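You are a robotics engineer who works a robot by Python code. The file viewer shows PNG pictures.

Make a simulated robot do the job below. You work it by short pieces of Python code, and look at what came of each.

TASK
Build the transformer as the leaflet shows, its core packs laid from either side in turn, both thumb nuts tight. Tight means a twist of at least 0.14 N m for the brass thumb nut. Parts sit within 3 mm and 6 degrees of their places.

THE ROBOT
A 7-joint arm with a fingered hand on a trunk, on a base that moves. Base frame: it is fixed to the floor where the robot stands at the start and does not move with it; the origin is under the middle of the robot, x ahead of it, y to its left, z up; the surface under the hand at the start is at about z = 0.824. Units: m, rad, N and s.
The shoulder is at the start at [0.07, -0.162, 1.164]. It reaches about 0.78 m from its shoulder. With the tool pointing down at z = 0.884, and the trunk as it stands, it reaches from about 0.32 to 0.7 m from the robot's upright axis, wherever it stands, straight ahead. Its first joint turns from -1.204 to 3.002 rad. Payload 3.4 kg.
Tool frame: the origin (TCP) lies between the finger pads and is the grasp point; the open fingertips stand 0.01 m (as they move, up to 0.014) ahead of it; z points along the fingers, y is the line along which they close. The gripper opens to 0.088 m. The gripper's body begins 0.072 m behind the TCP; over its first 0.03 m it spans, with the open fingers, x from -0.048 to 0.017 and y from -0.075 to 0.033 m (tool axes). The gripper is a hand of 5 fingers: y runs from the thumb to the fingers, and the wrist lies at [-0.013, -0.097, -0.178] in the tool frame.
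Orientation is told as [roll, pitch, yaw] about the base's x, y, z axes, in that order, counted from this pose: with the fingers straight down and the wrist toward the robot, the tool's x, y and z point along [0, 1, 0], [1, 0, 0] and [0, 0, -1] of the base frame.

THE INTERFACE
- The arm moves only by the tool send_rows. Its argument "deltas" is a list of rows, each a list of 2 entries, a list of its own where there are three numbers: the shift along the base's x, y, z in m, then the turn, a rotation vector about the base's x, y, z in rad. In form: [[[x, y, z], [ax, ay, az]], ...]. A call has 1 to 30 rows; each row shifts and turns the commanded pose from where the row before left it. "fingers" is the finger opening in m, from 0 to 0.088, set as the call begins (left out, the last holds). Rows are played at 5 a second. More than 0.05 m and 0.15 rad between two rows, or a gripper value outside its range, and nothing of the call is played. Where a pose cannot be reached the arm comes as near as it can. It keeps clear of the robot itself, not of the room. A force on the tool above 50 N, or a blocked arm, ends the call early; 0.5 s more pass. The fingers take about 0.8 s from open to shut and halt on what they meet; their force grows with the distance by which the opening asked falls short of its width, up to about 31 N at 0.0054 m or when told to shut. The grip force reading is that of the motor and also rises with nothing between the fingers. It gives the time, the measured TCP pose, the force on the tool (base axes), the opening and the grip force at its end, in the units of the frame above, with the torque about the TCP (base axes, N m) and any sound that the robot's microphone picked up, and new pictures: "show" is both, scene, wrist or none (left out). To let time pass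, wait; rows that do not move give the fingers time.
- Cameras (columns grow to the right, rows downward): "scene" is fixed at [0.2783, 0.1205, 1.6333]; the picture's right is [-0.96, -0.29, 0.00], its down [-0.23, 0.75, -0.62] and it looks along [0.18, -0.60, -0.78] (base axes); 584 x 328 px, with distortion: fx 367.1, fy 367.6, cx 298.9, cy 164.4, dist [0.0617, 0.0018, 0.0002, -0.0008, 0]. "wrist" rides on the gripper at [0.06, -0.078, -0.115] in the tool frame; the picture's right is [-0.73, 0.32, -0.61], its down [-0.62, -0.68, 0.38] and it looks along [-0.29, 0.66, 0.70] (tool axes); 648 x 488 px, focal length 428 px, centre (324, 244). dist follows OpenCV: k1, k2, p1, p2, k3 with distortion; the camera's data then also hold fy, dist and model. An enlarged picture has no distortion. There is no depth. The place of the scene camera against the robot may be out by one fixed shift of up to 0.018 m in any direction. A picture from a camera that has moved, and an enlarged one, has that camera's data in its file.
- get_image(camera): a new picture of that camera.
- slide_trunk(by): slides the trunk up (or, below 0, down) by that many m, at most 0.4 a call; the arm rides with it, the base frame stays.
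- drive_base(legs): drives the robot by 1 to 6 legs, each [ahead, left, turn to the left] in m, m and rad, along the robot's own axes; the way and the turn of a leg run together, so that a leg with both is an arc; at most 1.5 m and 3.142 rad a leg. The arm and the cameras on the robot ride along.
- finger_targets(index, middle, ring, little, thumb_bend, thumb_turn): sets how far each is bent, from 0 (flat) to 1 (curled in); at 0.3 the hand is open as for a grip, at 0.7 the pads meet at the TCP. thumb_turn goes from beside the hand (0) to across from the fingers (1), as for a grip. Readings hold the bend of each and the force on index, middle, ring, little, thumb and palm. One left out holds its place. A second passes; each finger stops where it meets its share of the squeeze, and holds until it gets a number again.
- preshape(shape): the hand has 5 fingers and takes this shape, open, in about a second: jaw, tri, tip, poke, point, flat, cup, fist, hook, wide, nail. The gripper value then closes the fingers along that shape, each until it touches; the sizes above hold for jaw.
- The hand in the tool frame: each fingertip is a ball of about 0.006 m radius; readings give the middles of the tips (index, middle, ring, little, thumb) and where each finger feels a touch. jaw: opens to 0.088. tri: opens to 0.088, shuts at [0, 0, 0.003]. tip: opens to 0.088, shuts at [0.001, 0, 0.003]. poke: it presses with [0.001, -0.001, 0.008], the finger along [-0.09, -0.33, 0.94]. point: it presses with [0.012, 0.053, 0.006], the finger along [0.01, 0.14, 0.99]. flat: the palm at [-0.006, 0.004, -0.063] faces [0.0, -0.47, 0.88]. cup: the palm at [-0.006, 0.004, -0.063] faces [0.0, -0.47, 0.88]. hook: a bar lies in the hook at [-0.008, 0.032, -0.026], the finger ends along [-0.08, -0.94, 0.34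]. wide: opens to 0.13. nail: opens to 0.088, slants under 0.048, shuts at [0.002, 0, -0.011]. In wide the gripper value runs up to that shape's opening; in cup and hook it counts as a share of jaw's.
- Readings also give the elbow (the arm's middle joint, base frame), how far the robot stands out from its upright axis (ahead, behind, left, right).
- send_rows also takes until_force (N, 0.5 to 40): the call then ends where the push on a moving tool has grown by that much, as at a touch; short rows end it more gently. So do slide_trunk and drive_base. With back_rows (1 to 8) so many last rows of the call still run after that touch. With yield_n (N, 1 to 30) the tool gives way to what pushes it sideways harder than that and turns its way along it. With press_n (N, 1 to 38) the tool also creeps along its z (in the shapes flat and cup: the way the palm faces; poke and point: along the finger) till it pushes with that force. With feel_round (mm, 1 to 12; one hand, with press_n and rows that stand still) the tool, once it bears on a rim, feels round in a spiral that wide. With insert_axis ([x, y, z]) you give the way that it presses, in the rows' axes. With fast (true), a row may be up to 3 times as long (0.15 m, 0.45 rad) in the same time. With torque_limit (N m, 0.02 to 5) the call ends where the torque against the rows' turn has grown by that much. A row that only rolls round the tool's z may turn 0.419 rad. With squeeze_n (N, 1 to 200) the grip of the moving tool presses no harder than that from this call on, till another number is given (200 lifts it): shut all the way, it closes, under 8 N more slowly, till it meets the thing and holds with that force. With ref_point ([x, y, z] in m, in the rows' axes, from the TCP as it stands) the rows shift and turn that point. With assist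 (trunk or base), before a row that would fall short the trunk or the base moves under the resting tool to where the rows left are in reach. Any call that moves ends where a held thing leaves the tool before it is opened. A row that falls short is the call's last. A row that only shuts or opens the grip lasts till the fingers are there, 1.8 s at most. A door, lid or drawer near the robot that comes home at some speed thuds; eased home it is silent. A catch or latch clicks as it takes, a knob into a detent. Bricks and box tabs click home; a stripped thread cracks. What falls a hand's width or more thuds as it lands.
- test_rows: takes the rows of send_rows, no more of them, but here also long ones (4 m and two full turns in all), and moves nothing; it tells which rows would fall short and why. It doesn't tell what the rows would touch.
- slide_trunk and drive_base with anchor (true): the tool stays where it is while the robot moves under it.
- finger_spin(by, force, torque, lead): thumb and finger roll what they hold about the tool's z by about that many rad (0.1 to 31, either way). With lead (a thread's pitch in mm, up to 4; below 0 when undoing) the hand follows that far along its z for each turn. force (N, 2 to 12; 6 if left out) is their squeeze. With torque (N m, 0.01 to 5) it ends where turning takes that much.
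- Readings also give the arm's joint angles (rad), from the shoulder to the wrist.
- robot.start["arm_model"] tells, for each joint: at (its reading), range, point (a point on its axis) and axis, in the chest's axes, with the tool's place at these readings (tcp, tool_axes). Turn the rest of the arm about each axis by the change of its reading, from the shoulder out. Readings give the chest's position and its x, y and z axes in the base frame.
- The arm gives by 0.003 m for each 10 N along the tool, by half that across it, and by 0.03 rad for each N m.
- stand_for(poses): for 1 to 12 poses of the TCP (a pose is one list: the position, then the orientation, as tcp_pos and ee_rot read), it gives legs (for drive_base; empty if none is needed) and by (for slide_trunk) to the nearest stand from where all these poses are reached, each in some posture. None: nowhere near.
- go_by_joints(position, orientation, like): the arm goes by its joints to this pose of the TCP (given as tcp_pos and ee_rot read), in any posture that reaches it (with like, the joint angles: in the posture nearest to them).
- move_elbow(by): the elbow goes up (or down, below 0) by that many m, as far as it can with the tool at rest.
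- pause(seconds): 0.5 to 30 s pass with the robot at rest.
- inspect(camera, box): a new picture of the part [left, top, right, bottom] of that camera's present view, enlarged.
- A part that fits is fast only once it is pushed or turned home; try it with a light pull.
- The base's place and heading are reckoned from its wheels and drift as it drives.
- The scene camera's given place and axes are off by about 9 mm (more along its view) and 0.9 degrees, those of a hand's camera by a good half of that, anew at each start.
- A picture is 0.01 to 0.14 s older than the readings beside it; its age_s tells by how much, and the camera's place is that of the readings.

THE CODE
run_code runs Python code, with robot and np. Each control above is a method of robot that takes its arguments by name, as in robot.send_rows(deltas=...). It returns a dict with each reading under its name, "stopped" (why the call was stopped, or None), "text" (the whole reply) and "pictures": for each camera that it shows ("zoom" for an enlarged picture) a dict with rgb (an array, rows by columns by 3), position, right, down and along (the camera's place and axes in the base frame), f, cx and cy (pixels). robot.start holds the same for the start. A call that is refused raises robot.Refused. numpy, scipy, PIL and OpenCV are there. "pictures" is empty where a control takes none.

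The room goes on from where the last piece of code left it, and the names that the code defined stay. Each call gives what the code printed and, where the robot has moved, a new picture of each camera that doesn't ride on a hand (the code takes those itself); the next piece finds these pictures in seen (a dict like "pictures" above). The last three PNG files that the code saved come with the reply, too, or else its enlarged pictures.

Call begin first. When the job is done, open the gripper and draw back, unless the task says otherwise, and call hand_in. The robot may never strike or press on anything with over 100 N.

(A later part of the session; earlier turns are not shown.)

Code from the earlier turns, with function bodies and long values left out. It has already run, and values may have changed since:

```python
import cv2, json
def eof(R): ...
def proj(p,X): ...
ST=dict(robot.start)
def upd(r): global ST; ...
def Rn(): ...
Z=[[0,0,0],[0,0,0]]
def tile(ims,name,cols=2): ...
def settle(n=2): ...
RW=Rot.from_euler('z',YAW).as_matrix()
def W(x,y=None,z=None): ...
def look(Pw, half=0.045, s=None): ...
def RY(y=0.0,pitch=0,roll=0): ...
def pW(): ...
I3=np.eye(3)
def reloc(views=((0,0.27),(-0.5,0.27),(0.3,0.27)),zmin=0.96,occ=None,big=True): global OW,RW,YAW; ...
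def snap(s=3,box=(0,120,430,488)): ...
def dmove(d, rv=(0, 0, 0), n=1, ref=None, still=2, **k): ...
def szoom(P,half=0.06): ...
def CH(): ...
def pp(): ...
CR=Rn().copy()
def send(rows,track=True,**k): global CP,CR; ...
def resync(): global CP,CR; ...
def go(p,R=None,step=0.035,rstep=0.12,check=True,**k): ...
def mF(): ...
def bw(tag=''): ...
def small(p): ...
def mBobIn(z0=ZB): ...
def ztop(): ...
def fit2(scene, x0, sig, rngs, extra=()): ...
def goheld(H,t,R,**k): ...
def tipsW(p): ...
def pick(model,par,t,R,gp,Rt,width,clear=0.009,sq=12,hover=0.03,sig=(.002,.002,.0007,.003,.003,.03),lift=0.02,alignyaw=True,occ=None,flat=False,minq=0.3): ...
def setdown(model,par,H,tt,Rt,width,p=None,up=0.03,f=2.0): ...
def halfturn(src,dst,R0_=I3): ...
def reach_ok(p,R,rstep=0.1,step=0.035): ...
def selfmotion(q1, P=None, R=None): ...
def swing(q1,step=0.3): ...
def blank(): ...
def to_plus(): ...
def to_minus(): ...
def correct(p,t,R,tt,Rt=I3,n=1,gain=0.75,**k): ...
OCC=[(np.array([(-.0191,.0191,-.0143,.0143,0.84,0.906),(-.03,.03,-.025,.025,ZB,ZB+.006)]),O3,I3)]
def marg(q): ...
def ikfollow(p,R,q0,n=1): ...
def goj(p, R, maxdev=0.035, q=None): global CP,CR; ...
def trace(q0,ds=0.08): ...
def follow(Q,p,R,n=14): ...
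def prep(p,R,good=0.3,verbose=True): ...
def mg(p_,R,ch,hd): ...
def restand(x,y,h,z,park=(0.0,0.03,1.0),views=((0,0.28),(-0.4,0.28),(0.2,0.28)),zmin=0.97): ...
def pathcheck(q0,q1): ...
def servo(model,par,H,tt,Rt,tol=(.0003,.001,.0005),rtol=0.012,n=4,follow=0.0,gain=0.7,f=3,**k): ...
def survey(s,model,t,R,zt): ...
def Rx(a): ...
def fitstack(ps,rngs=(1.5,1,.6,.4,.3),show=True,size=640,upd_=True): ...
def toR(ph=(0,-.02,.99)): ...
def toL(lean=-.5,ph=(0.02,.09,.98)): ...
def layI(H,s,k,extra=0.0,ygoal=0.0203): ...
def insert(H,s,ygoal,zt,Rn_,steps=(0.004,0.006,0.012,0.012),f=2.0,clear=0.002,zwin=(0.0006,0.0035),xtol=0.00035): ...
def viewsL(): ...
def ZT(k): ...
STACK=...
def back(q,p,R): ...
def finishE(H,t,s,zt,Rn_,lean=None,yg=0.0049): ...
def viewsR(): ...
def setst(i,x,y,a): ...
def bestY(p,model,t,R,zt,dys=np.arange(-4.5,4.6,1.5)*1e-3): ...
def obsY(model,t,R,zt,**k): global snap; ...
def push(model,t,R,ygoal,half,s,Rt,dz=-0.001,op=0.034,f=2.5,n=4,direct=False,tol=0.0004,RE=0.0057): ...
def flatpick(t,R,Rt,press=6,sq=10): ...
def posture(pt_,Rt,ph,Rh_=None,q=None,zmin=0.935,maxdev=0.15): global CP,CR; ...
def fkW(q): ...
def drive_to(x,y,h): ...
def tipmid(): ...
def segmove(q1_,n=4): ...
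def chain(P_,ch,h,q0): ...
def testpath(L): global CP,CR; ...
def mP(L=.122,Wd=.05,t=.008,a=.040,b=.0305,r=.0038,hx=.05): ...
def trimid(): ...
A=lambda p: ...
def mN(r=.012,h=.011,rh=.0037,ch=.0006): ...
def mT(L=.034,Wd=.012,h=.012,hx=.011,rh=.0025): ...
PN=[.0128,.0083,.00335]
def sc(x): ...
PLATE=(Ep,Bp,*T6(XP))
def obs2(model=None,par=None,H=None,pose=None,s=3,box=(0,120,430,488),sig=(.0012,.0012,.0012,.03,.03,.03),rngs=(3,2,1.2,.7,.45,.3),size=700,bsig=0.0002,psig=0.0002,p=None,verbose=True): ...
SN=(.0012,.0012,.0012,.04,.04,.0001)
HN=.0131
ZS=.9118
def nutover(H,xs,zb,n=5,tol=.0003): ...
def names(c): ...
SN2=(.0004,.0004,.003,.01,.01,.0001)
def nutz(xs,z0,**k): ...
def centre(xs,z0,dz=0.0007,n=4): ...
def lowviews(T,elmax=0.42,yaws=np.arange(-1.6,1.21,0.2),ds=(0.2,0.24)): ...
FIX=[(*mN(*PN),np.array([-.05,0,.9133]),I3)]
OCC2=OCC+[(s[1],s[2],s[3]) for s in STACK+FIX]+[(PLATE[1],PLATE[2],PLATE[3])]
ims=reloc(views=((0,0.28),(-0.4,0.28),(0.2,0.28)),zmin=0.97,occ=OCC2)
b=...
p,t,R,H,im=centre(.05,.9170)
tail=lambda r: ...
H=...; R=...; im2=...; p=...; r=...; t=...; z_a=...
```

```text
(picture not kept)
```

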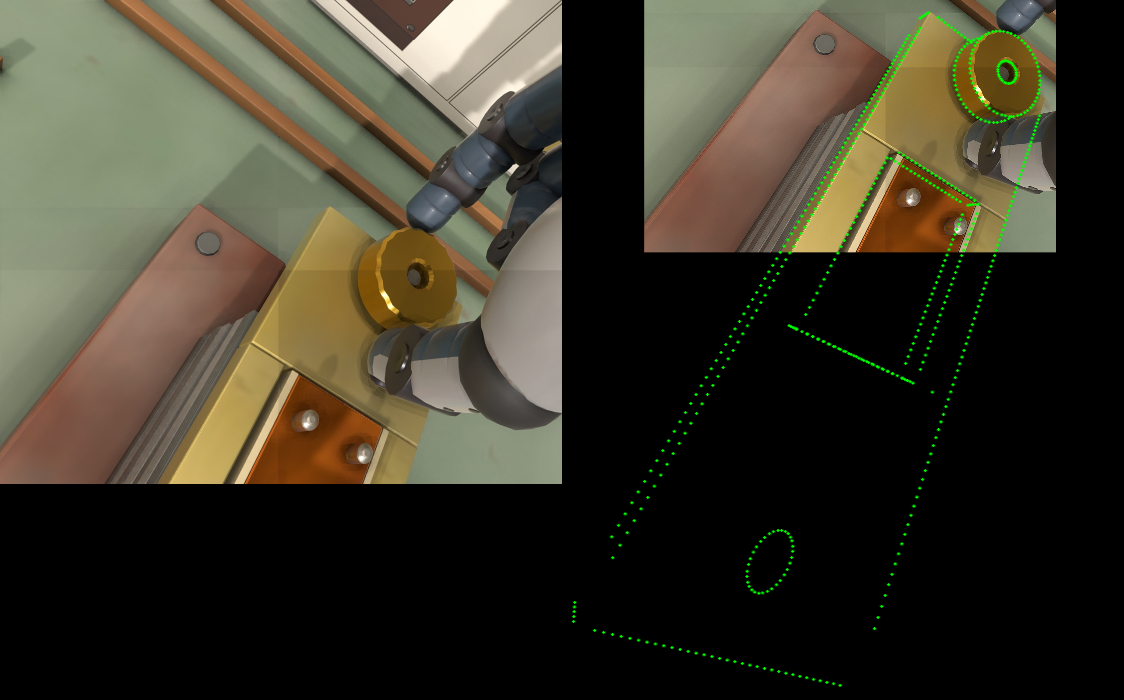

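```python
blank()
p,t,R,H,im=centre(.05,t[2],dz=0.0003,n=2); z_a=t[2]
r=upd(robot.finger_spin(by=6.28,lead=1.25,torque=0.09)); print(tail(r)); resync()
p,t,R,H,im2=nutz(.05,z_a-0.0012); print('descent',(z_a-t[2])*1000); bw(); ZN2=t[2]
def tonut(xs,z0):
    global FIX
    send([Z]*3,fingers=0.034); dmove([0,0,0.024],n=3)
    FIX=[(*mN(*PN),np.array([-xs,0,.912]),I3)]
    go([xs,0,.937],RY(0),step=0.025); go([xs,0,.923],RY(0),step=0.007); settle(1)
    p,t,R,H,im=nutz(xs,z0); e=np.array([xs,0,t[2]-0.0003])-p['tW']; dmove([e[0]*.8,e[1]*.8,0])
    r=dmove([0,0,e[2]+0.001],n=4,until_force=2); settle(1)
    if r['stopped']: bw('touch')
    return centre(xs,t[2],dz=0.0003)
p,t,R,H,im=tonut(-.05,.9133); print(ST['joint angles'])
tile([im2,im],'a.png')
```

```text
cam [-0.4 -0.1  0.1] bob [-0.53 -0.54] plate [ -0.2  -0.4 898.5   0.9   3.3] [(40, 41), (53, 55), (120, 122), (84, 89)] part [ 50.12  -0.26 913.4 ] [-0.0062 -0.0021  0.    ]
   off [-0.2  0.1 -0.5]
fingers rolled: 3.473
strokes: 7
stopped: the twist at the wrist rose to the torque asked for
cam [-0.   0.3  1. ] bob [-0.43 -0.58] plate [ -0.4  -0.5 898.4   0.1   1.5] [(42, 45), (41, 51), (92, 116), (79, 87)] part [ 50.1   -0.25 913.19] [-0.0043  0.0012 -0.    ]
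descent 0.20485226336819373
 W [ 47.   -0.3 912.6] [ 0.018  0.002 -0.42 ] F [ 0.6  0.1 -0.2] w 0.0272 g 0.1 the twist at the wrist rose to the torque asked for fingers rolled: 3.473 strokes: 7 stopped: the twist at the wrist rose to the torque asked for
cam [ 0.3 -0.8  0.1] bob [-0.61 -0.54] plate [ -0.4  -0.3 898.5  -3.2   4.6] [(90, 123), (68, 76), (212, 219), (84, 94)] part [-49.74  -0.17 913.23] [-0.0017 -0.0023  0.    ]
cam [-0.1  0.  -0.2] bob [-0.59 -0.58] plate [ -0.4  -0.4 898.6  -2.5   4.7] [(76, 113), (62, 67), (190, 195), (83, 94)] part [-49.82  -0.25 913.3 ] [-0.0023 -0.001   0.    ]
   off [ 0.1 -0.5 -0.8]
cam [-0.1  0.  -0.2] bob [-0.59 -0.59] plate [ -0.4  -0.4 898.6  -2.6   4.7] [(79, 113), (63, 67), (189, 196), (85, 94)] part [-49.8   -0.29 913.27] [-0.0026 -0.0008  0.    ]
   off [ 0.2 -0.5 -0.8]
[0.548, 2.121, -1.482, 1.868, -2.353, 0.08, -1.899]
at 1591 s; pictures: scene, z.png, a.png
```

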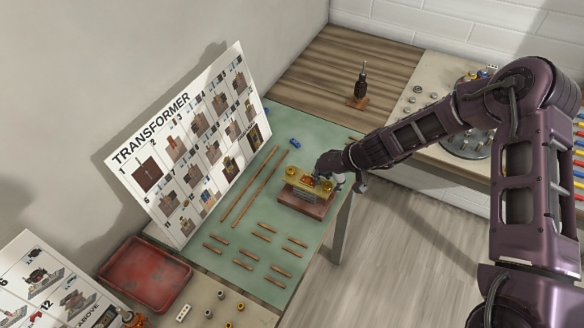

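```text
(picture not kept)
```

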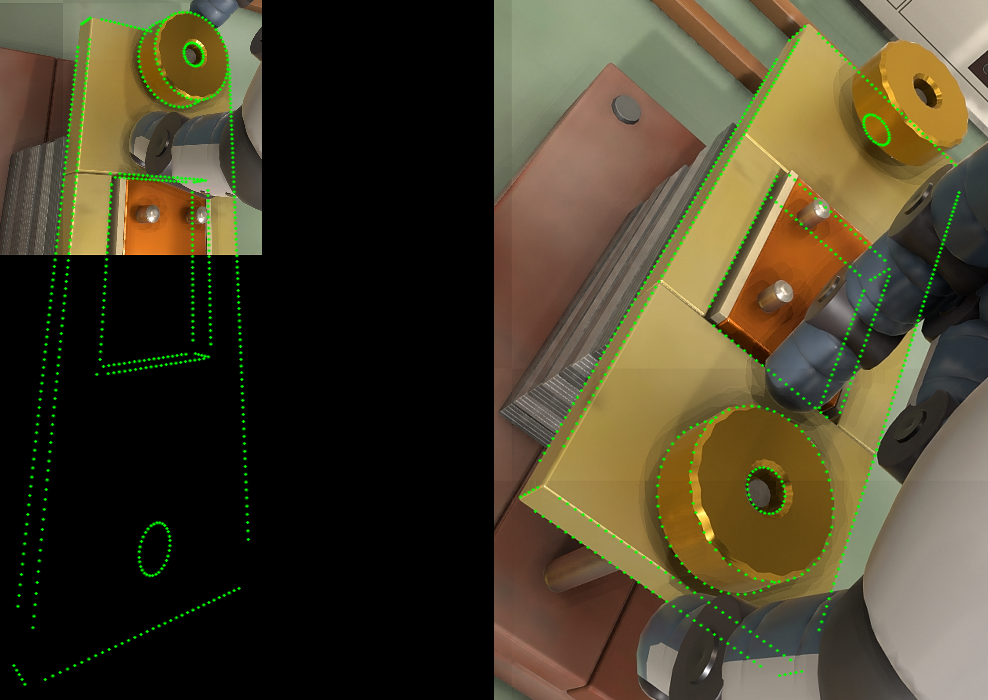

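```python
blank()
z_a=t[2]; pz0=look([-.05,0,.913],0.018)
r=upd(robot.finger_spin(by=3.0,lead=1.25,torque=0.2)); print(r['text']); resync()
p,t,R,H,im2=nutz(-.05,z_a-0.0003); print('descent',(z_a-t[2])*1000); bw()
pz1=look([-.05,0,.913],0.018)
tile([A(pz0),A(pz1),im2],'a.png',3)
```

```text
time: 1611.2
tcp_pos: [0.3522, -0.3728, 0.9155]
ee_rot: [0.0, -0.011, -2.192]
wrist_force: [-19.5, -10.2, 7.5]
mean force: [-12.23, -6.61, 3.31]
moment: [0.07, -0.04, 0.15]
grip_width: 0.0282
grasp_force: 0.0
shape: tip
bend: [0.57, 0.93, 0.96, 0.96, 0.49, 1.0]
finger forces: [0.0, 0.0, 0.1, 0.0, 22.4, 0.0]
fingertips: [[-0.0004, 0.0185, 0.0035], [-0.0067, -0.0032, -0.0396], [-0.0208, -0.0066, -0.0473], [-0.0302, -0.0066, -0.0516], [-0.0004, -0.0174, 0.0025]]
touch: [-, -, -, -, [0.0031, -0.0207, 0.0025]]
joint angles: [-0.021, 1.911, -0.682, 1.724, -1.66, 1.412, -0.51]
elbow: [0.1985, -0.3075, 1.2548]
trunk travel left (down, up): [-0.657, 0.283]
robot x, y, heading: [-0.0415, 0.0931, 0.348]
stands out: [0.346, 0.262, 0.261, 0.606]
chest position: [-0.0475, 0.0892, 1.1701]
chest axes: [[0.9417, 0.3365, 0.0051], [-0.3365, 0.9417, 0.0023], [-0.004, -0.0039, 1.0]]
fingers rolled: 3.002
strokes: 4
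cam [ 0.9 -0.4  0.9] bob [-0.71 -0.52] plate [ -0.4  -0.2 898.2  -3.8   3.3] [(48, 58), (97, 100), (143, 155), (92, 106)] part [-49.56  -0.25 912.56] [-0.0063  0.0092 -0.    ]
descent 0.7159146415085527
 W [-70.6 -10.6 915.5] [ 0.    -0.011 -2.013] F [-10.9  -8.7   3.3] w 0.0282 g 0.0  touch: [-, -, -, -, [0.0031, -0.0207, 0.0025]] fingers rolled: 3.002 strokes: 4
at 1611 s; pictures: scene, z.png
```

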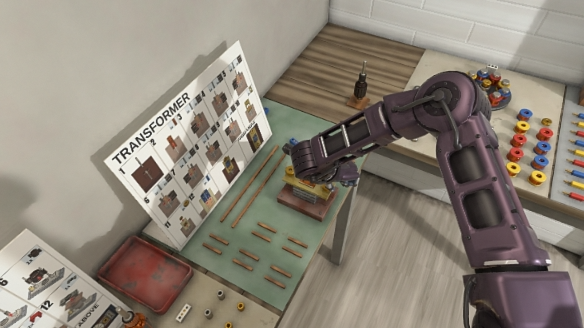

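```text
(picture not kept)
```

```python
blank()
p=snap(2,(0,0,648,488)); sz=szoom(W(-.04,0,.9),0.07)
tile([small(p),A(sz)],'c.png')
print(robot.test_rows(deltas=[[list(RW@np.array([-.003,-.003,0])),[0,0,0]],[[0,0,.015],[0,0,0]],[[0,0,.015],[0,0,0.1]]])['text'][:600])
```

```text
every row is in reach
fingertips at the last pose, as now bent (base frame): [[0.348, -0.388, 0.938], [0.353, -0.365, 0.982], [0.342, -0.355, 0.989], [0.334, -0.351, 0.994], [0.365, -0.356, 0.94]]
at 1611 s; pictures: scene, z.png, c.png
```

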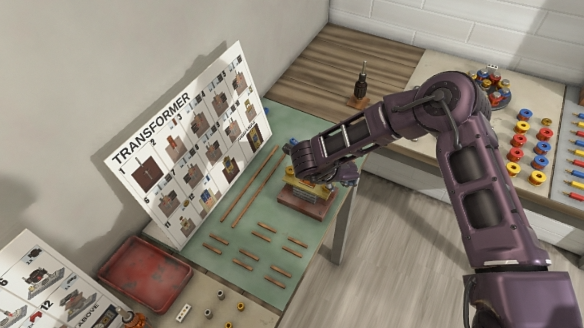

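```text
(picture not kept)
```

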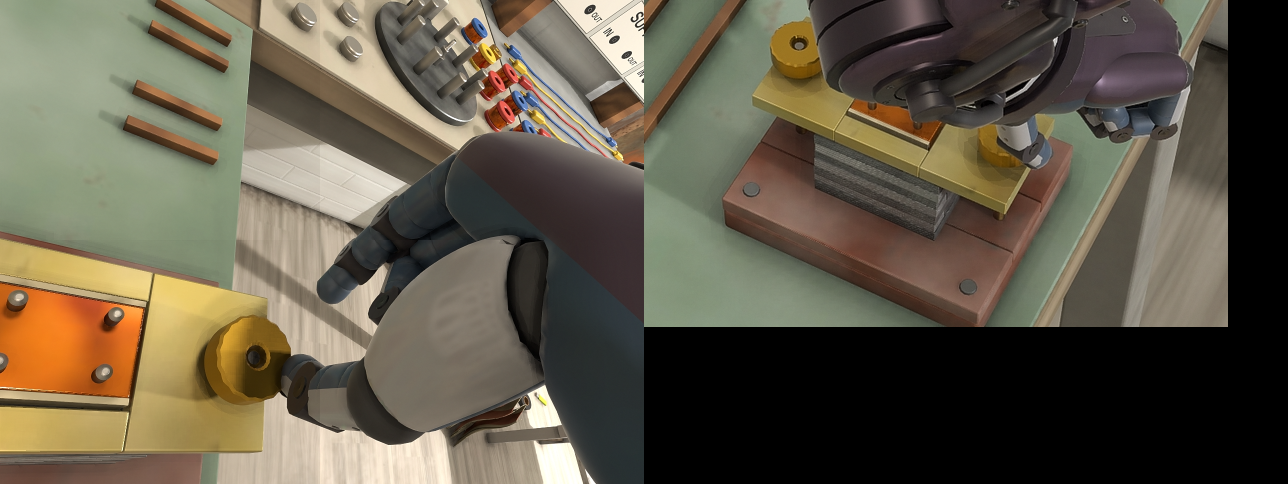

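```python
blank()
r=dmove([-.012,-.005,0],n=3,still=3); bw(); print(ST['finger forces'],ST['joint angles'])
if max(ST['finger forces'])>1.5: r=dmove([-.006,-.002,0],n=2,still=3); bw(); print(ST['finger forces'],ST['joint angles'])
assert max(ST['finger forces'])<1.5
resync(); r=dmove([0,0,.03],rv=[0,0,.15],n=4,still=2); bw(); resync(); print(ST['joint angles'])
go([-.05,-.01,.96],RY(-1.0),step=0.02); go([-.03,-.03,.965],RY(0),step=0.02); print(ST['joint angles'])
FIX=[(*mN(*PN),np.array([.05,0,.9132]),I3)]
p,t,R,H,im=nutz(-.05,.9126,psig=0.0005,bsig=0.0004)
tile([small(p),im],'a.png')
```

```text
W [-76.8 -10.9 914.2] [ 0.003 -0.002 -2.013] F [-9.5 -7.9  6.7] w 0.0323 g 0.1  touch: [-, -, -, -, [0.0075, -0.0265, 0.0027]]
[0.1, 0.1, 0.1, 0.0, 10.1, 0.0] [-0.096, 1.988, -0.716, 1.763, -1.604, 1.286, -0.487]
 W [-79.6 -11.6 912.1] [ 0.004  0.002 -2.008] F [-0.3 -0.1 -0.3] w 0.0261 g 0.1 
[0.0, 0.1, 0.0, 0.0, 0.1, 0.1] [-0.148, 2.023, -0.726, 1.782, -1.581, 1.218, -0.476]
 W [-80.5 -10.5 941.6] [-0.002 -0.003 -1.862] F [-0.2  0.1  0.2] w 0.026 g 0.0 
[-0.075, 2.129, -0.796, 1.873, -1.609, 1.157, -0.576]
[0.18, 2.231, -1.314, 1.719, -2.443, -0.211, -1.621]
cam [-0.2 -0.5 -0. ] bob [-0.83 -0.52] plate [ -0.4  -0.2 898.4  -1.5   4.1] [(210, 241), (121, 131), (295, 318), (84, 117)] part [-49.61  -0.28 912.29] [-0.0062 -0.0051  0.    ]
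at 1620 s; pictures: scene, z.png, a.png
```

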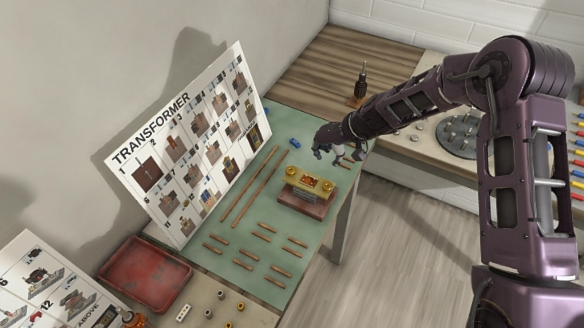

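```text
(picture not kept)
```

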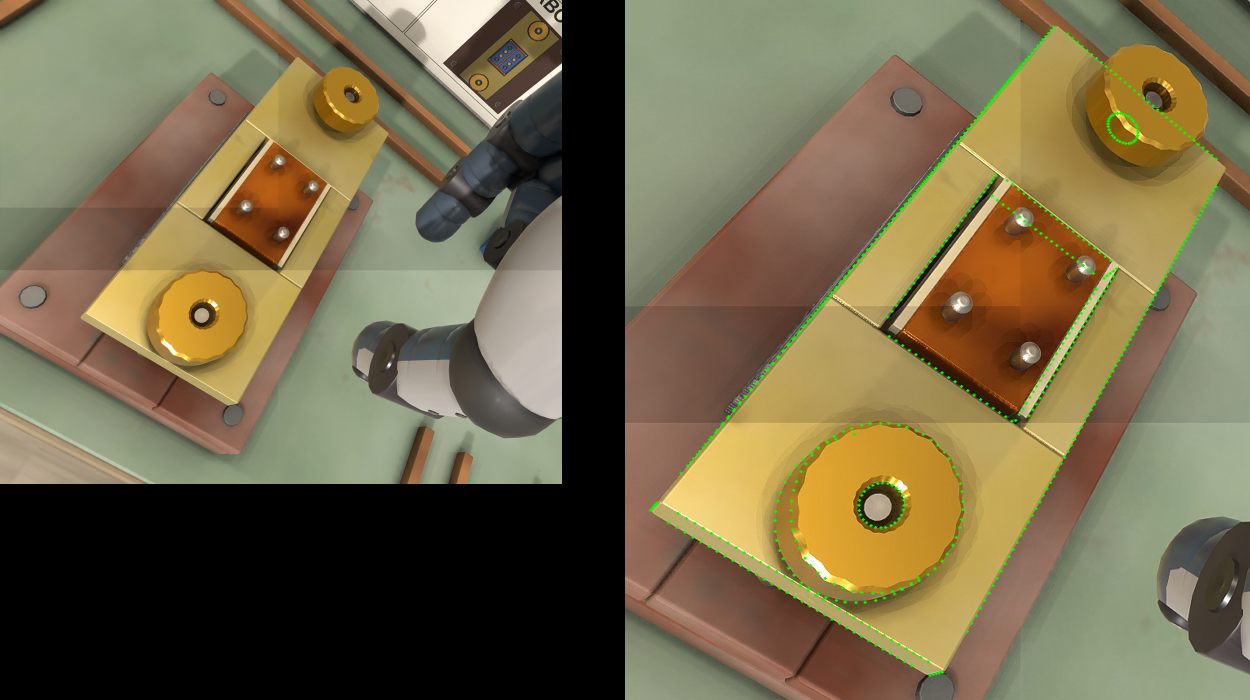

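```python
blank()
def mom(n=6):
    M=[];F=[]
    for i in range(n): settle(1); M.append(ST['moment']); F.append(ST['wrist_force'])
    return np.mean(M,0),np.mean(F,0),np.std(np.array(M)[:,2])
upd(robot.preshape(shape='tri')); send([Z]*3,fingers=0.033); print(ST['fingertips'])
go([-.05,0,.94],RY(0.4),step=0.02); print(ST['joint angles'])
print(testpath([((-.05,0,.912),RY(0.4)),((-.05,0,.912),RY(-0.9))]))
def centre2(xs,z0,dz=0.0003,n=4):
    for i in range(n+1):
        p,t,R,H,im=nutz(xs,z0); z0=t[2]; e=np.array([xs,0,t[2]-dz])-(p['tW']+p['RWt']@np.array([0,-.0005,0])); print('   off',np.round(e*1000,1))
        if (np.abs(e[:2]).max()<0.0006 and abs(e[2])<0.0008) or i==n: break
        dmove(e*0.8,n=int(np.ceil(np.linalg.norm(e)/0.003)),until_force=2); settle(1)
        if ST['stopped']: bw('touch')
    return p,t,R,H,im
go([-.05,0,.924],RY(0.4),step=0.008)
p,t,R,H,im=centre2(-.05,.9126); M0=mom(10); print(M0)
tile([small(p),im],'a.png')
```

```text
[[0.0073, 0.0222, 0.0029], [-0.0066, 0.0219, 0.0027], [-0.0208, -0.0066, -0.0473], [-0.0303, -0.0069, -0.0525], [-0.0007, -0.0225, 0.0021]]
[0.206, 2.176, -1.372, 1.71, -2.482, -0.433, -1.95]
every row is in reach
cam [-0.1 -0.3 -0.5] bob [-0.52 -0.63] plate [ -0.4  -0.3 898.3  -0.9   3.1] [(153, 182), (27, 27), (128, 161), (85, 97)] part [-49.76  -0.1  912.99] [-0.002  -0.0016  0.    ]
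   off [  1.8   1.1 -11.2]
cam [-0.6 -0.1 -0.5] bob [-0.57 -0.7 ] plate [ -0.4  -0.3 898.3  -0.8   3.5] [(147, 182), (3, 3), (89, 97), (84, 94)] part [-49.73  -0.17 913.02] [-0.0041 -0.0006  0.    ]
   off [-0.4  0.3 -2. ]
cam [ 0.2  0.1 -0.7] bob [-0.6 -0.7] plate [ -0.4  -0.3 898.3  -0.8   3.3] [(152, 182), (2, 3), (87, 96), (81, 93)] part [-49.68  -0.16 912.89] [-0.0038 -0.0007  0.    ]
   off [-0.3  0.5 -0.5]
(array([-0.004,  0.002, -0.005]), array([ 0.23, -0.09,  0.03]), np.float64(0.023345235059857507))
at 1630 s; pictures: scene, z.png, a.png
```

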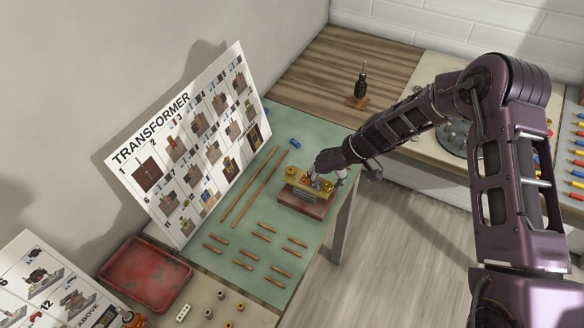

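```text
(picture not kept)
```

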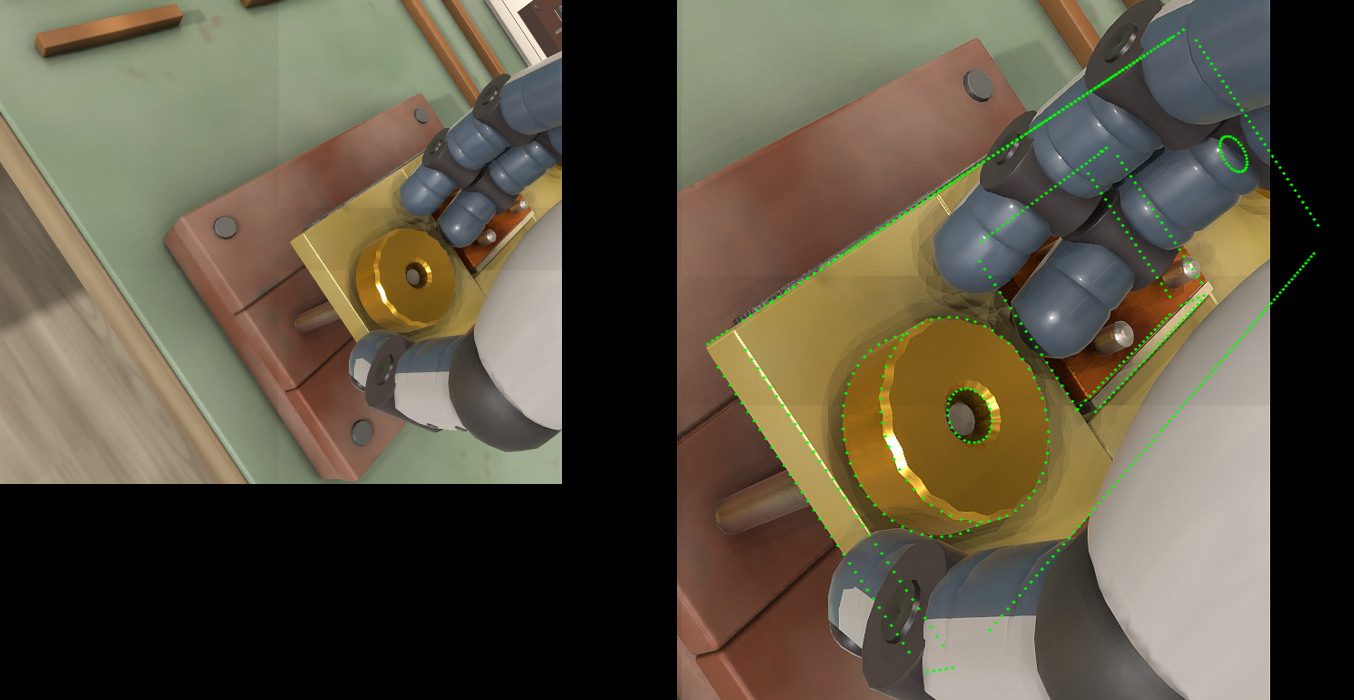

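```python
blank()
def nutortho(xs,z):
    p=look([xs,0,z],0.017); q=dict(p); 
    xs_=np.arange(0.016,-0.016,-0.0001); X,Y=np.meshgrid(xs+xs_,xs_,indexing='ij'); P=np.stack([X.ravel(),Y.ravel(),np.full(X.size,z)],1)
    uv=proj(q,P).astype(np.float32).reshape(len(xs_),len(xs_),2)
    return cv2.remap(A(p),uv[...,0],uv[...,1],cv2.INTER_CUBIC)
send([Z]*3,fingers=0.028); send([Z]*7,fingers=0.0,squeeze_n=25); bw('shut'); print(ST['finger forces'],ST['fingertips'])
m,F,s=mom(6); print('start',m,F); ims=[A(look([-.05,0,.913],0.017))]
def crank(goal=0.2,step=0.06,ymin=-0.85,n=20):
    for i in range(n):
        if eof(RW.T@CR)[2]-step<ymin: print('end of range'); return False
        r=dmove([0,0,0],rv=[0,0,-step],n=1,still=1,torque_limit=0.2); m,F,s=mom(6)
        print('yaw',round(eof(RW.T@Rn())[2],3),'Mz',round(m[2],3),'Mxy',np.round(m[:2],2),'F',np.round(F,1),'g',ST['grasp_force'],'tips',ST['fingertips'][0][:2],ST['fingertips'][4][:2],r['stopped'] or '', [l for l in r['text'].split('\n') if 'sound' in l or 'heard' in l])
        if m[2]>goal or np.abs(F).max()>15: return True
        if m[2]>goal-0.05: step=min(step,0.035)
    return False
print(crank(n=8)); ims.append(A(look([-.05,0,.913],0.017)))
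tile(ims,'a.png')
```

```text
shut W [-48.6   0.4 912.6] [0.006 0.002 0.398] F [-0.1  0.5  0.1] w 0.0163 g 18.0  touch: [[0.0064, 0.0094, 0.0029], [-0.0063, 0.0107, 0.0031], -, -, [0.0004, -0.0115, 0.0014]]
[7.5, 9.8, 0.0, 0.0, 17.2, 0.0] [[0.0078, 0.0121, 0.0026], [-0.0063, 0.013, 0.0035], [-0.0204, -0.0073, -0.052], [-0.0299, -0.0063, -0.0572], [0.0006, -0.0159, 0.0017]]
start [ 0.02166667 -0.00666667 -0.005     ] [-0.55        1.36666667 -0.08333333]
yaw 0.338 Mz -0.125 Mxy [-0.12 -0.1 ] F [ 0.2 -4.7 -0.4] g 25.0 tips [0.0063, 0.0139] [0.0017, -0.016]  []
yaw 0.277 Mz -0.148 Mxy [-0.09 -0.08] F [-0.4 -2.5  0.1] g 24.9 tips [0.0085, 0.0131] [0.0001, -0.0159]  []
yaw 0.217 Mz -0.125 Mxy [-0.07 -0.08] F [ 1.5 -2.7  0.3] g 24.9 tips [0.0093, 0.0125] [-0.0006, -0.0162]  []
yaw 0.158 Mz -0.043 Mxy [-0.1  -0.07] F [ 2.6 -4.8 -0.2] g 24.5 tips [0.0093, 0.0125] [-0.0003, -0.0161]  []
yaw 0.11 Mz 0.103 Mxy [-0.04 -0.08] F [ 1.8 -4.2 -0.5] g 24.9 tips [0.009, 0.0132] [0.0041, -0.0165]  []
yaw 0.038 Mz -0.06 Mxy [-0.06 -0.05] F [ 2.  -6.3  0. ] g 25.3 tips [0.0097, 0.0128] [-0.0018, -0.0153]  []
yaw -0.02 Mz -0.06 Mxy [-0.08 -0.07] F [ 3.3 -6.  -0.6] g 24.9 tips [0.0055, 0.0143] [-0.0002, -0.0151]  []
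yaw -0.079 Mz -0.043 Mxy [-0.04 -0.03] F [ 0.2 -4.8 -0.6] g 25.0 tips [0.0111, 0.0149] [0.0003, -0.0132]  []
False
at 1661 s; pictures: scene, z.png, a.png
```

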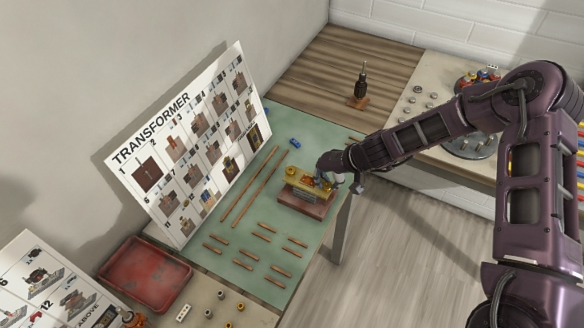

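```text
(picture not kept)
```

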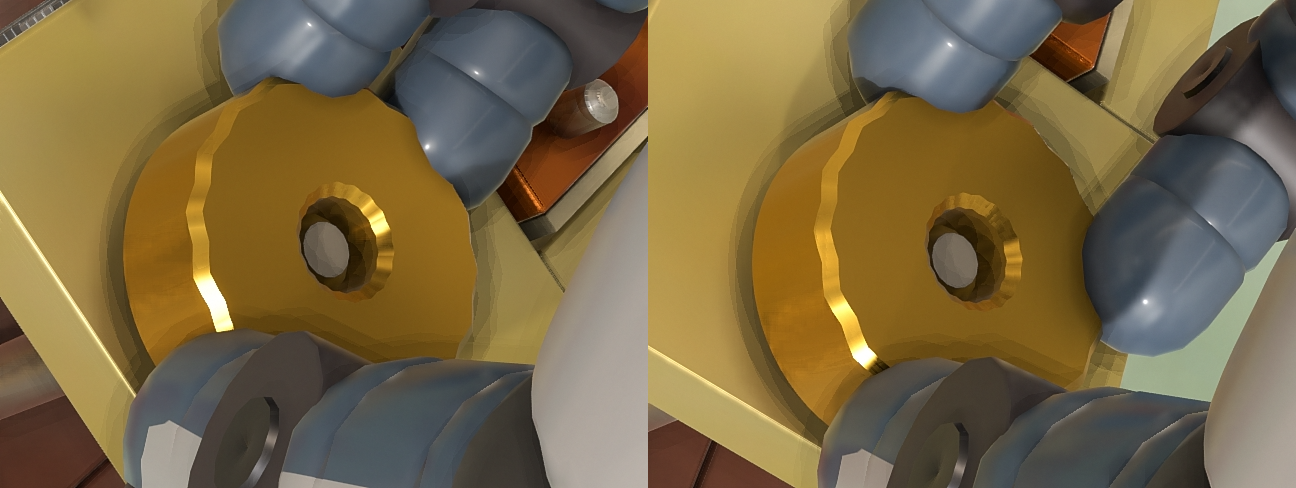

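```python
blank()
send([Z]*5,fingers=0.034); bw('open'); print(ST['finger forces'])
dmove([0,0,0.022],n=3); upd(robot.preshape(shape='tip')); send([Z]*3,fingers=0.033)
go([-.05,0,.935],RY(0.4),step=0.02); go([-.05,0,.922],RY(0.4),step=0.008)
p,t,R,H,im=centre2(-.05,.9129)
def rim(xs,z,p=None):
    # top face of the nut seen square-on, in the work frame, centred on its bore
    p=p or look([xs,0,z],0.017); c,t,R,H,xb,im=obs2(mN,PN,pose=([xs,0,z-.0008],I3),sig=SN2,verbose=False)
    pp=dict(p); 
    for k in('position','right','down','along'): pp[k]=c[k]
    th=np.arange(360)*np.pi/180; rr=np.arange(0.0100,0.0140,0.00002); Rr,Th=np.meshgrid(rr,th,indexing='ij')
    P=np.stack([t[0]+(Rr*np.cos(Th)).ravel(),t[1]+(Rr*np.sin(Th)).ravel(),np.full(Rr.size,t[2]+.0008)],1)
    uv=proj(pp,P).astype(np.float32).reshape(len(rr),360,2)
    return cv2.resize(cv2.remap(A(p),uv[...,0],uv[...,1],cv2.INTER_CUBIC),(1080,200)),t
r0,t=rim(-.05,.9137); print(t)
tile([r0],'a.png',1)
```

```text
open W [-50.4  -2.6 915.3] [-0.003 -0.003 -0.079] F [ 0.2 -1.3  2.7] w 0.0344 g 0.2 
[0.1, 0.1, 0.0, 0.0, 0.0, 0.0]
cam [-1.1 -0.  -0.3] bob [-0.53 -0.58] plate [ -0.4  -0.2 898.3  -1.2   3.1] [(151, 182), (40, 44), (170, 193), (83, 96)] part [-49.68  -0.12 912.83] [-0.0008 -0.0034  0.    ]
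   off [ 1.9  1.6 -9.9]
cam [ 0.1 -0.3 -0.2] bob [-0.56 -0.7 ] plate [ -0.4  -0.2 898.3  -1.    3.8] [(139, 183), (7, 7), (157, 167), (80, 91)] part [-49.75  -0.11 913.  ] [-0.0012 -0.0028  0.    ]
   off [-0.5 -0.7 -1.5]
cam [-0.8 -0.2 -0.3] bob [-0.58 -0.7 ] plate [ -0.4  -0.2 898.3  -0.9   3.4] [(153, 182), (6, 6), (156, 170), (82, 90)] part [-49.72  -0.13 912.89] [-0.0017 -0.0024  0.    ]
   off [-0.   0.  -0.6]
[-0.04972988 -0.00013037  0.91290719]
at 1672 s; pictures: scene, z.png, a.png
```

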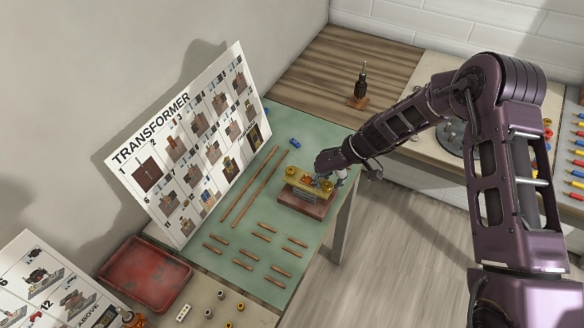

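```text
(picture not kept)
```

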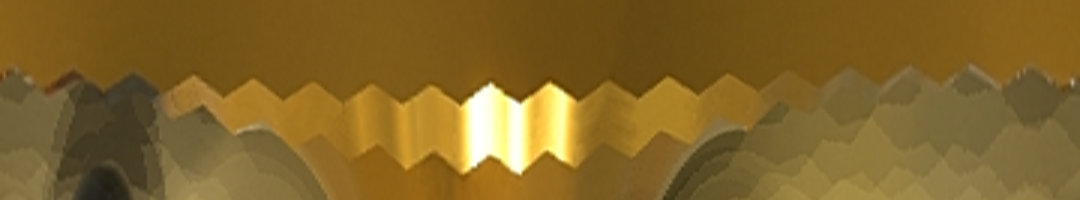

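```python
blank()
def phase(xs,z):
    im,t=rim(xs,z); g=cv2.GaussianBlur(im.astype(np.float32).sum(2),(0,0),2); d=np.abs(g[2:]-g[:-2])[55:122]
    yw=np.degrees(eof(RW.T@Rn())[2]); cols=(np.arange(3*80,3*200)+int(3*(yw-23)))%1080
    e=d[:,cols].argmax(0).astype(float); th=(cols+.5)/3*np.pi/180-np.pi/360
    u=np.linspace(-1,1,len(cols)); Mx=np.c_[np.cos(18*th),np.sin(18*th),np.ones_like(u),u,u*u]; w=np.ones(len(u))
    for it in range(5):
        c=np.linalg.lstsq(Mx*w[:,None],e*w,rcond=None)[0]; w=1/np.sqrt(1+((e-Mx@c)/4)**2)
    return np.arctan2(c[1],c[0])/18,np.hypot(c[0],c[1]),t,im
PER=2*np.pi/18
def crank(xs,z,goal=0.2,step=0.07,ymin=-0.85,n=20,a0=None):
    global LOG
    a0=phase(xs,z)[0] if a0 is None else a0; tot=0
    for i in range(n):
        if eof(RW.T@CR)[2]-step<ymin: print('end of range'); return False
        r=dmove([0,0,0],rv=[0,0,-step],n=1,still=1,torque_limit=0.25); snd=[l for l in r['text'].split('\n') if 'sound' in l or 'heard' in l or 'micro' in l]; m,F,s=mom(6)
        a,amp,t,im=phase(xs,z); da=(a-a0+step*0.5+PER/2)%PER-PER/2-step*0.5; tot+=da; a0=a
        print('yaw',round(eof(RW.T@Rn())[2],3),'nut',round(tot,3),'amp',round(amp,1),'Mz',round(m[2],3),'Mxy',np.round(m[:2],2),'F',np.round(F,1),'g',ST['grasp_force'],'tips',ST['fingertips'][0][:2],ST['fingertips'][4][:2],r['stopped'] or '',snd)
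        if m[2]>goal or np.abs(F).max()>12: return True
        if m[2]>goal-0.04: step=min(step,0.04)
    return False
a,amp,t,im=phase(-.05,.9137); print(a,amp)
send([Z]*3,fingers=0.028); send([Z]*8,fingers=0.0,squeeze_n=22); bw('shut'); print(ST['finger forces'],ST['fingertips'][0],ST['fingertips'][4])
m,F,s=mom(6); print('start',m,F,ST['grasp_force']); a2,amp,t,im2=phase(-.05,.9137); print(a2,amp)
print(crank(-.05,.9137,n=5,a0=a2))
tile([im,im2],'a.png',1)
```

```text
-0.11609753816871467 8.277598534845753
shut W [-49.6   0.  912.7] [ 0.007 -0.002  0.401] F [ 0.1 -0.4 -0. ] w 0.0167 g 21.9  touch: [[0.0012, 0.0127, 0.0032], -, -, -, [0.0002, -0.0125, 0.0023]]
[20.2, 0.0, 0.0, 0.1, 20.6, 0.0] [-0.0003, 0.0155, 0.0026] [0.0008, -0.0164, 0.0017]
start [ 0.00333333 -0.02166667 -0.06833333] [-0.2        -0.71666667  0.26666667] 21.7
-0.10760178954595856 8.42407450436419
yaw 0.33 nut -0.001 amp 8.4 Mz -0.073 Mxy [-0.   -0.02] F [-0.3  1.6  0.1] g 21.8 tips [-0.0003, 0.0155] [-0.0001, -0.0151]  []
yaw 0.266 nut -0.004 amp 8.4 Mz -0.042 Mxy [ 0.02 -0.02] F [ 0.4  2.2 -0.2] g 22.0 tips [-0.0003, 0.0155] [-0.0012, -0.016]  []
yaw 0.198 nut -0.008 amp 8.0 Mz 0.062 Mxy [ 0.01 -0.03] F [0.3 0.8 0.3] g 22.0 tips [0.0011, 0.0143] [0.0001, -0.0152]  []
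yaw 0.126 nut -0.005 amp 8.2 Mz 0.14 Mxy [ 0.01 -0.03] F [ 0.8 -0.4 -0.1] g 22.0 tips [0.001, 0.0137] [-0.0007, -0.0164]  []
yaw 0.062 nut -0.014 amp 8.3 Mz 0.197 Mxy [ 0.01 -0.02] F [ 1.2 -0.5 -0. ] g 22.0 tips [-0.0002, 0.0142] [0.0022, -0.0165]  []
False
at 1691 s; pictures: scene, z.png, a.png
```

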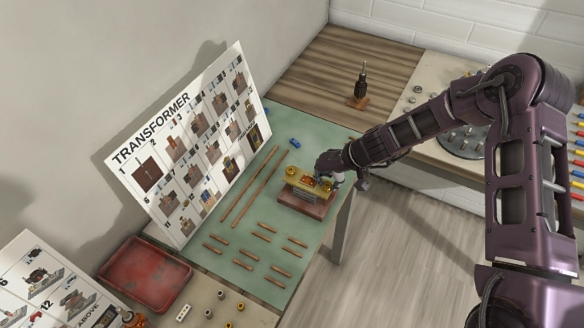

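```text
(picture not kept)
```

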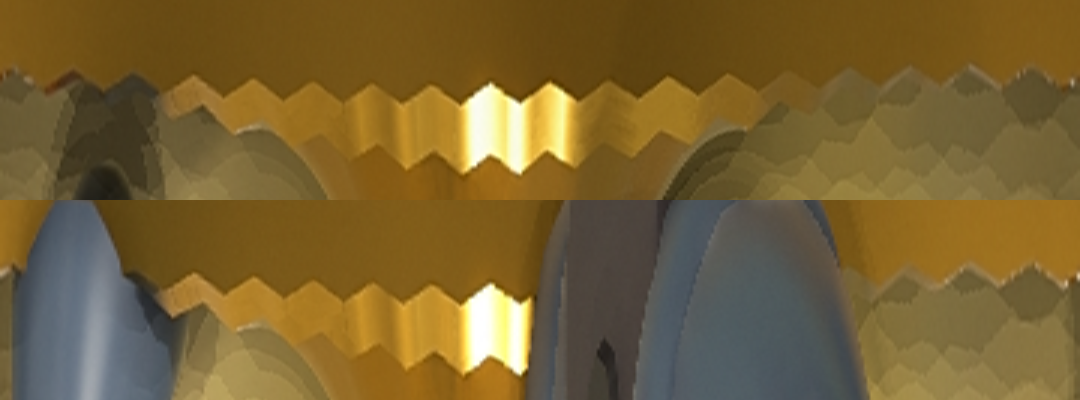

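```python
blank()
m,F,s=mom(10); print('held',np.round(m,3),s)
send([Z]*5,fingers=0.034); bw('open'); M0=mom(8); print(np.round(M0[0],3)); print(phase(-.05,.9137)[:3])
dmove([0,0,0.024],n=3)
FIX=[(*mN(*PN),np.array([-.05,0,.9128]),I3)]
go([.05,0,.938],RY(0.4),step=0.025); print(ST['joint angles']); print(testpath([((.05,0,.912),RY(0.4)),((.05,0,.912),RY(-0.9))]))
go([.05,0,.922],RY(0.4),step=0.008)
p,t,R,H,im=centre2(.05,.9132)
a,amp,t,im1=phase(.05,.914); print(a,amp)
send([Z]*3,fingers=0.028); send([Z]*8,fingers=0.0,squeeze_n=22); bw('shut'); print(ST['finger forces'],ST['fingertips'][0],ST['fingertips'][4])
m,F,s=mom(6); print('start',m,F,ST['grasp_force']); a2,amp,t,im2=phase(.05,.914); print(a2,amp)
print(crank(.05,.914,goal=0.19,n=7,a0=a2))
tile([im1,im2],'a.png',1)
```

```text
held [ 0.001 -0.017  0.216] 0.02576819745345025
open W [-49.8   0.7 914.6] [0.006 0.004 0.054] F [ 0.2  0.3 -0.4] w 0.0332 g 0.1 
[ 0.01   0.001 -0.014]
(np.float64(-0.12960200320371518), np.float64(8.071555314766027), array([-0.04981691, -0.00023027,  0.91329994]))
[-0.367, 2.079, -0.929, 1.304, -2.421, -0.602, -1.747]
every row is in reach
cam [ 0.1 -0.4 -0.4] bob [-0.5  -0.54] plate [ -0.3  -0.3 898.4   0.2   4.7] [(89, 93), (94, 103), (163, 168), (82, 94)] part [ 50.37  -0.17 912.75] [-0.002   0.0009 -0.    ]
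   off [ 0.5  0.7 -9.9]
cam [0.  0.4 0.7] bob [-0.47 -0.58] plate [ -0.4  -0.3 898.5  -0.4   3.9] [(83, 85), (95, 98), (143, 164), (84, 92)] part [ 50.32  -0.18 912.92] [-0.0027  0.0011 -0.    ]
   off [-0.7 -0.1 -1.7]
cam [-0.8 -0.2 -0.1] bob [-0.48 -0.52] plate [ -0.3  -0.2 898.5  -0.1   4.5] [(84, 86), (97, 100), (160, 166), (78, 85)] part [ 50.3   -0.12 912.94] [-0.0038  0.0008 -0.    ]
   off [ 0.2 -0.5 -0.1]
-0.1445760532670469 8.199619323672671
shut W [ 50.9   0.6 912.3] [-0.001 -0.001  0.397] F [ 0.4 -0.8  0.1] w 0.0173 g 21.8  touch: [[0.0011, 0.0127, 0.0033], -, -, -, [0.0009, -0.012, 0.0019]]
[21.9, 0.0, 0.1, 0.0, 20.4, 0.0] [0.0001, 0.0147, 0.0022] [0.001, -0.0144, 0.002]
start [-0.025      -0.02666667 -0.09      ] [ 1.98333333 -1.11666667  0.23333333] 22.0
-0.1370548983168719 8.242408279529968
yaw 0.329 nut 0.001 amp 8.0 Mz -0.06 Mxy [ 0.01 -0.  ] F [-0.9  0.7 -2.2] g 22.4 tips [0.0012, 0.0148] [-0.0002, -0.0151]  []
yaw 0.266 nut -0.003 amp 8.4 Mz 0.035 Mxy [ 0.01 -0.03] F [ 1.5  0.2 -0.1] g 21.8 tips [0.0012, 0.0148] [-0.0006, -0.0153]  []
yaw 0.193 nut -0.004 amp 8.3 Mz 0.123 Mxy [ 0.01 -0.03] F [ 1.8  0.5 -0.1] g 21.7 tips [0.0012, 0.0148] [-0.0007, -0.0147]  []
yaw 0.127 nut -0.027 amp 8.2 Mz 0.192 Mxy [-0.  0.] F [-0.2 -0.8 -0.7] g 21.7 tips [-0.0003, 0.0154] [0.0009, -0.0145]  []
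True
at 1723 s; pictures: scene, z.png, a.png
```

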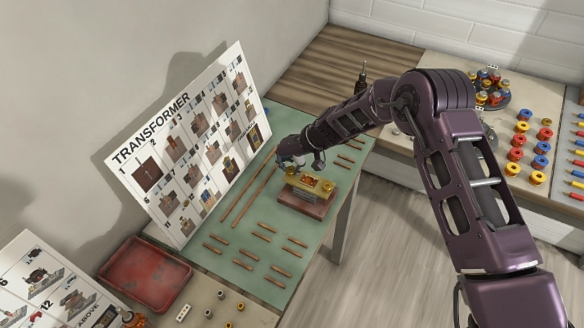

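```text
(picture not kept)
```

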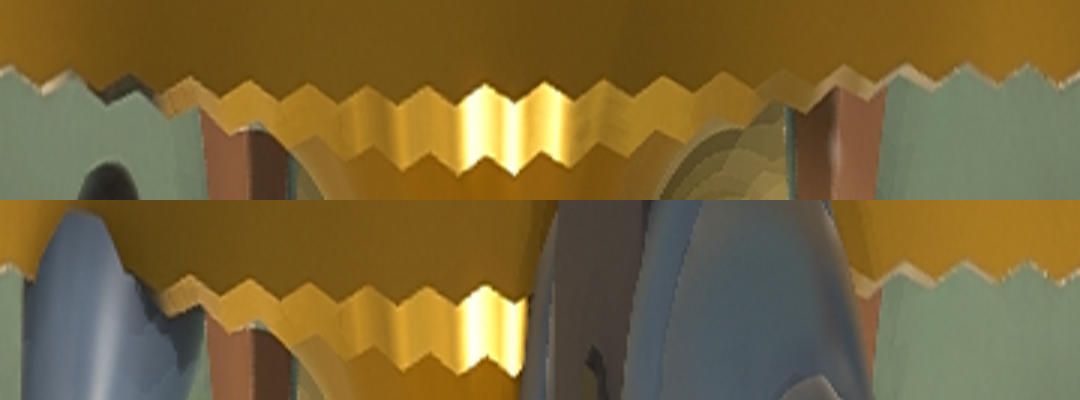

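```python
blank()
m,F,s=mom(10); print('held',np.round(m,3),phase(.05,.914)[:2])
if m[2]<0.2:
    r=dmove([0,0,0],rv=[0,0,-0.03],n=1,still=1,torque_limit=0.25); print([l for l in r['text'].split('\n') if 'sound' in l or 'heard' in l or 'micro' in l])
    m,F,s=mom(10); print('held',np.round(m,3),phase(.05,.914)[:2])
send([Z]*5,fingers=0.034); bw('open'); M0=mom(6); print(np.round(M0[0],3)); print(phase(.05,.914)[:3])
dmove([0,0,0.03],n=3); FIX=[(*mN(*PN),np.array([s_*.05,0,.9128]),I3) for s_ in (-1,1)]
go([-.03,-.04,.965],RY(0.1),step=0.03); go([-.12,-.06,.95],RY(0.3,-.35,0),step=0.02); go([-.135,-.055,.917],RY(0.3,-.6,0),step=0.02); print(ST['joint angles'])
zs=look([-.05,0,.903],0.016); zs2=look([.05,0,.903],0.016); zs3=look([-.03,0,.872],0.034)
tile([A(zs),A(zs2),A(zs3)],'a.png',3)
```

```text
held [-0.001 -0.008  0.17 ] (np.float64(-0.16355592605991912), np.float64(8.247384501744161))
[]
held [0.008 0.009 0.166] (np.float64(-0.165102952690328), np.float64(8.059744154593762))
open W [ 50.6   2.6 914.4] [-0.002 -0.001  0.09 ] F [-0.2 -0.2 -0.8] w 0.0332 g 0.0 
[-0.012 -0.002 -0.008]
(np.float64(-0.16859718311146787), np.float64(8.213467936725618), array([ 0.05021365, -0.00014264,  0.9132206 ]))
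[1.141, 2.253, -2.295, 1.635, -2.129, -0.888, -2.681]
at 1740 s; pictures: scene, z.png, a.png
```

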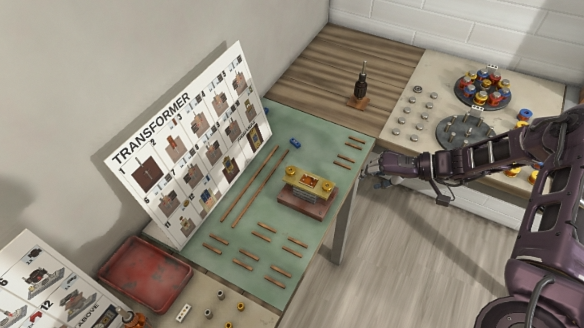

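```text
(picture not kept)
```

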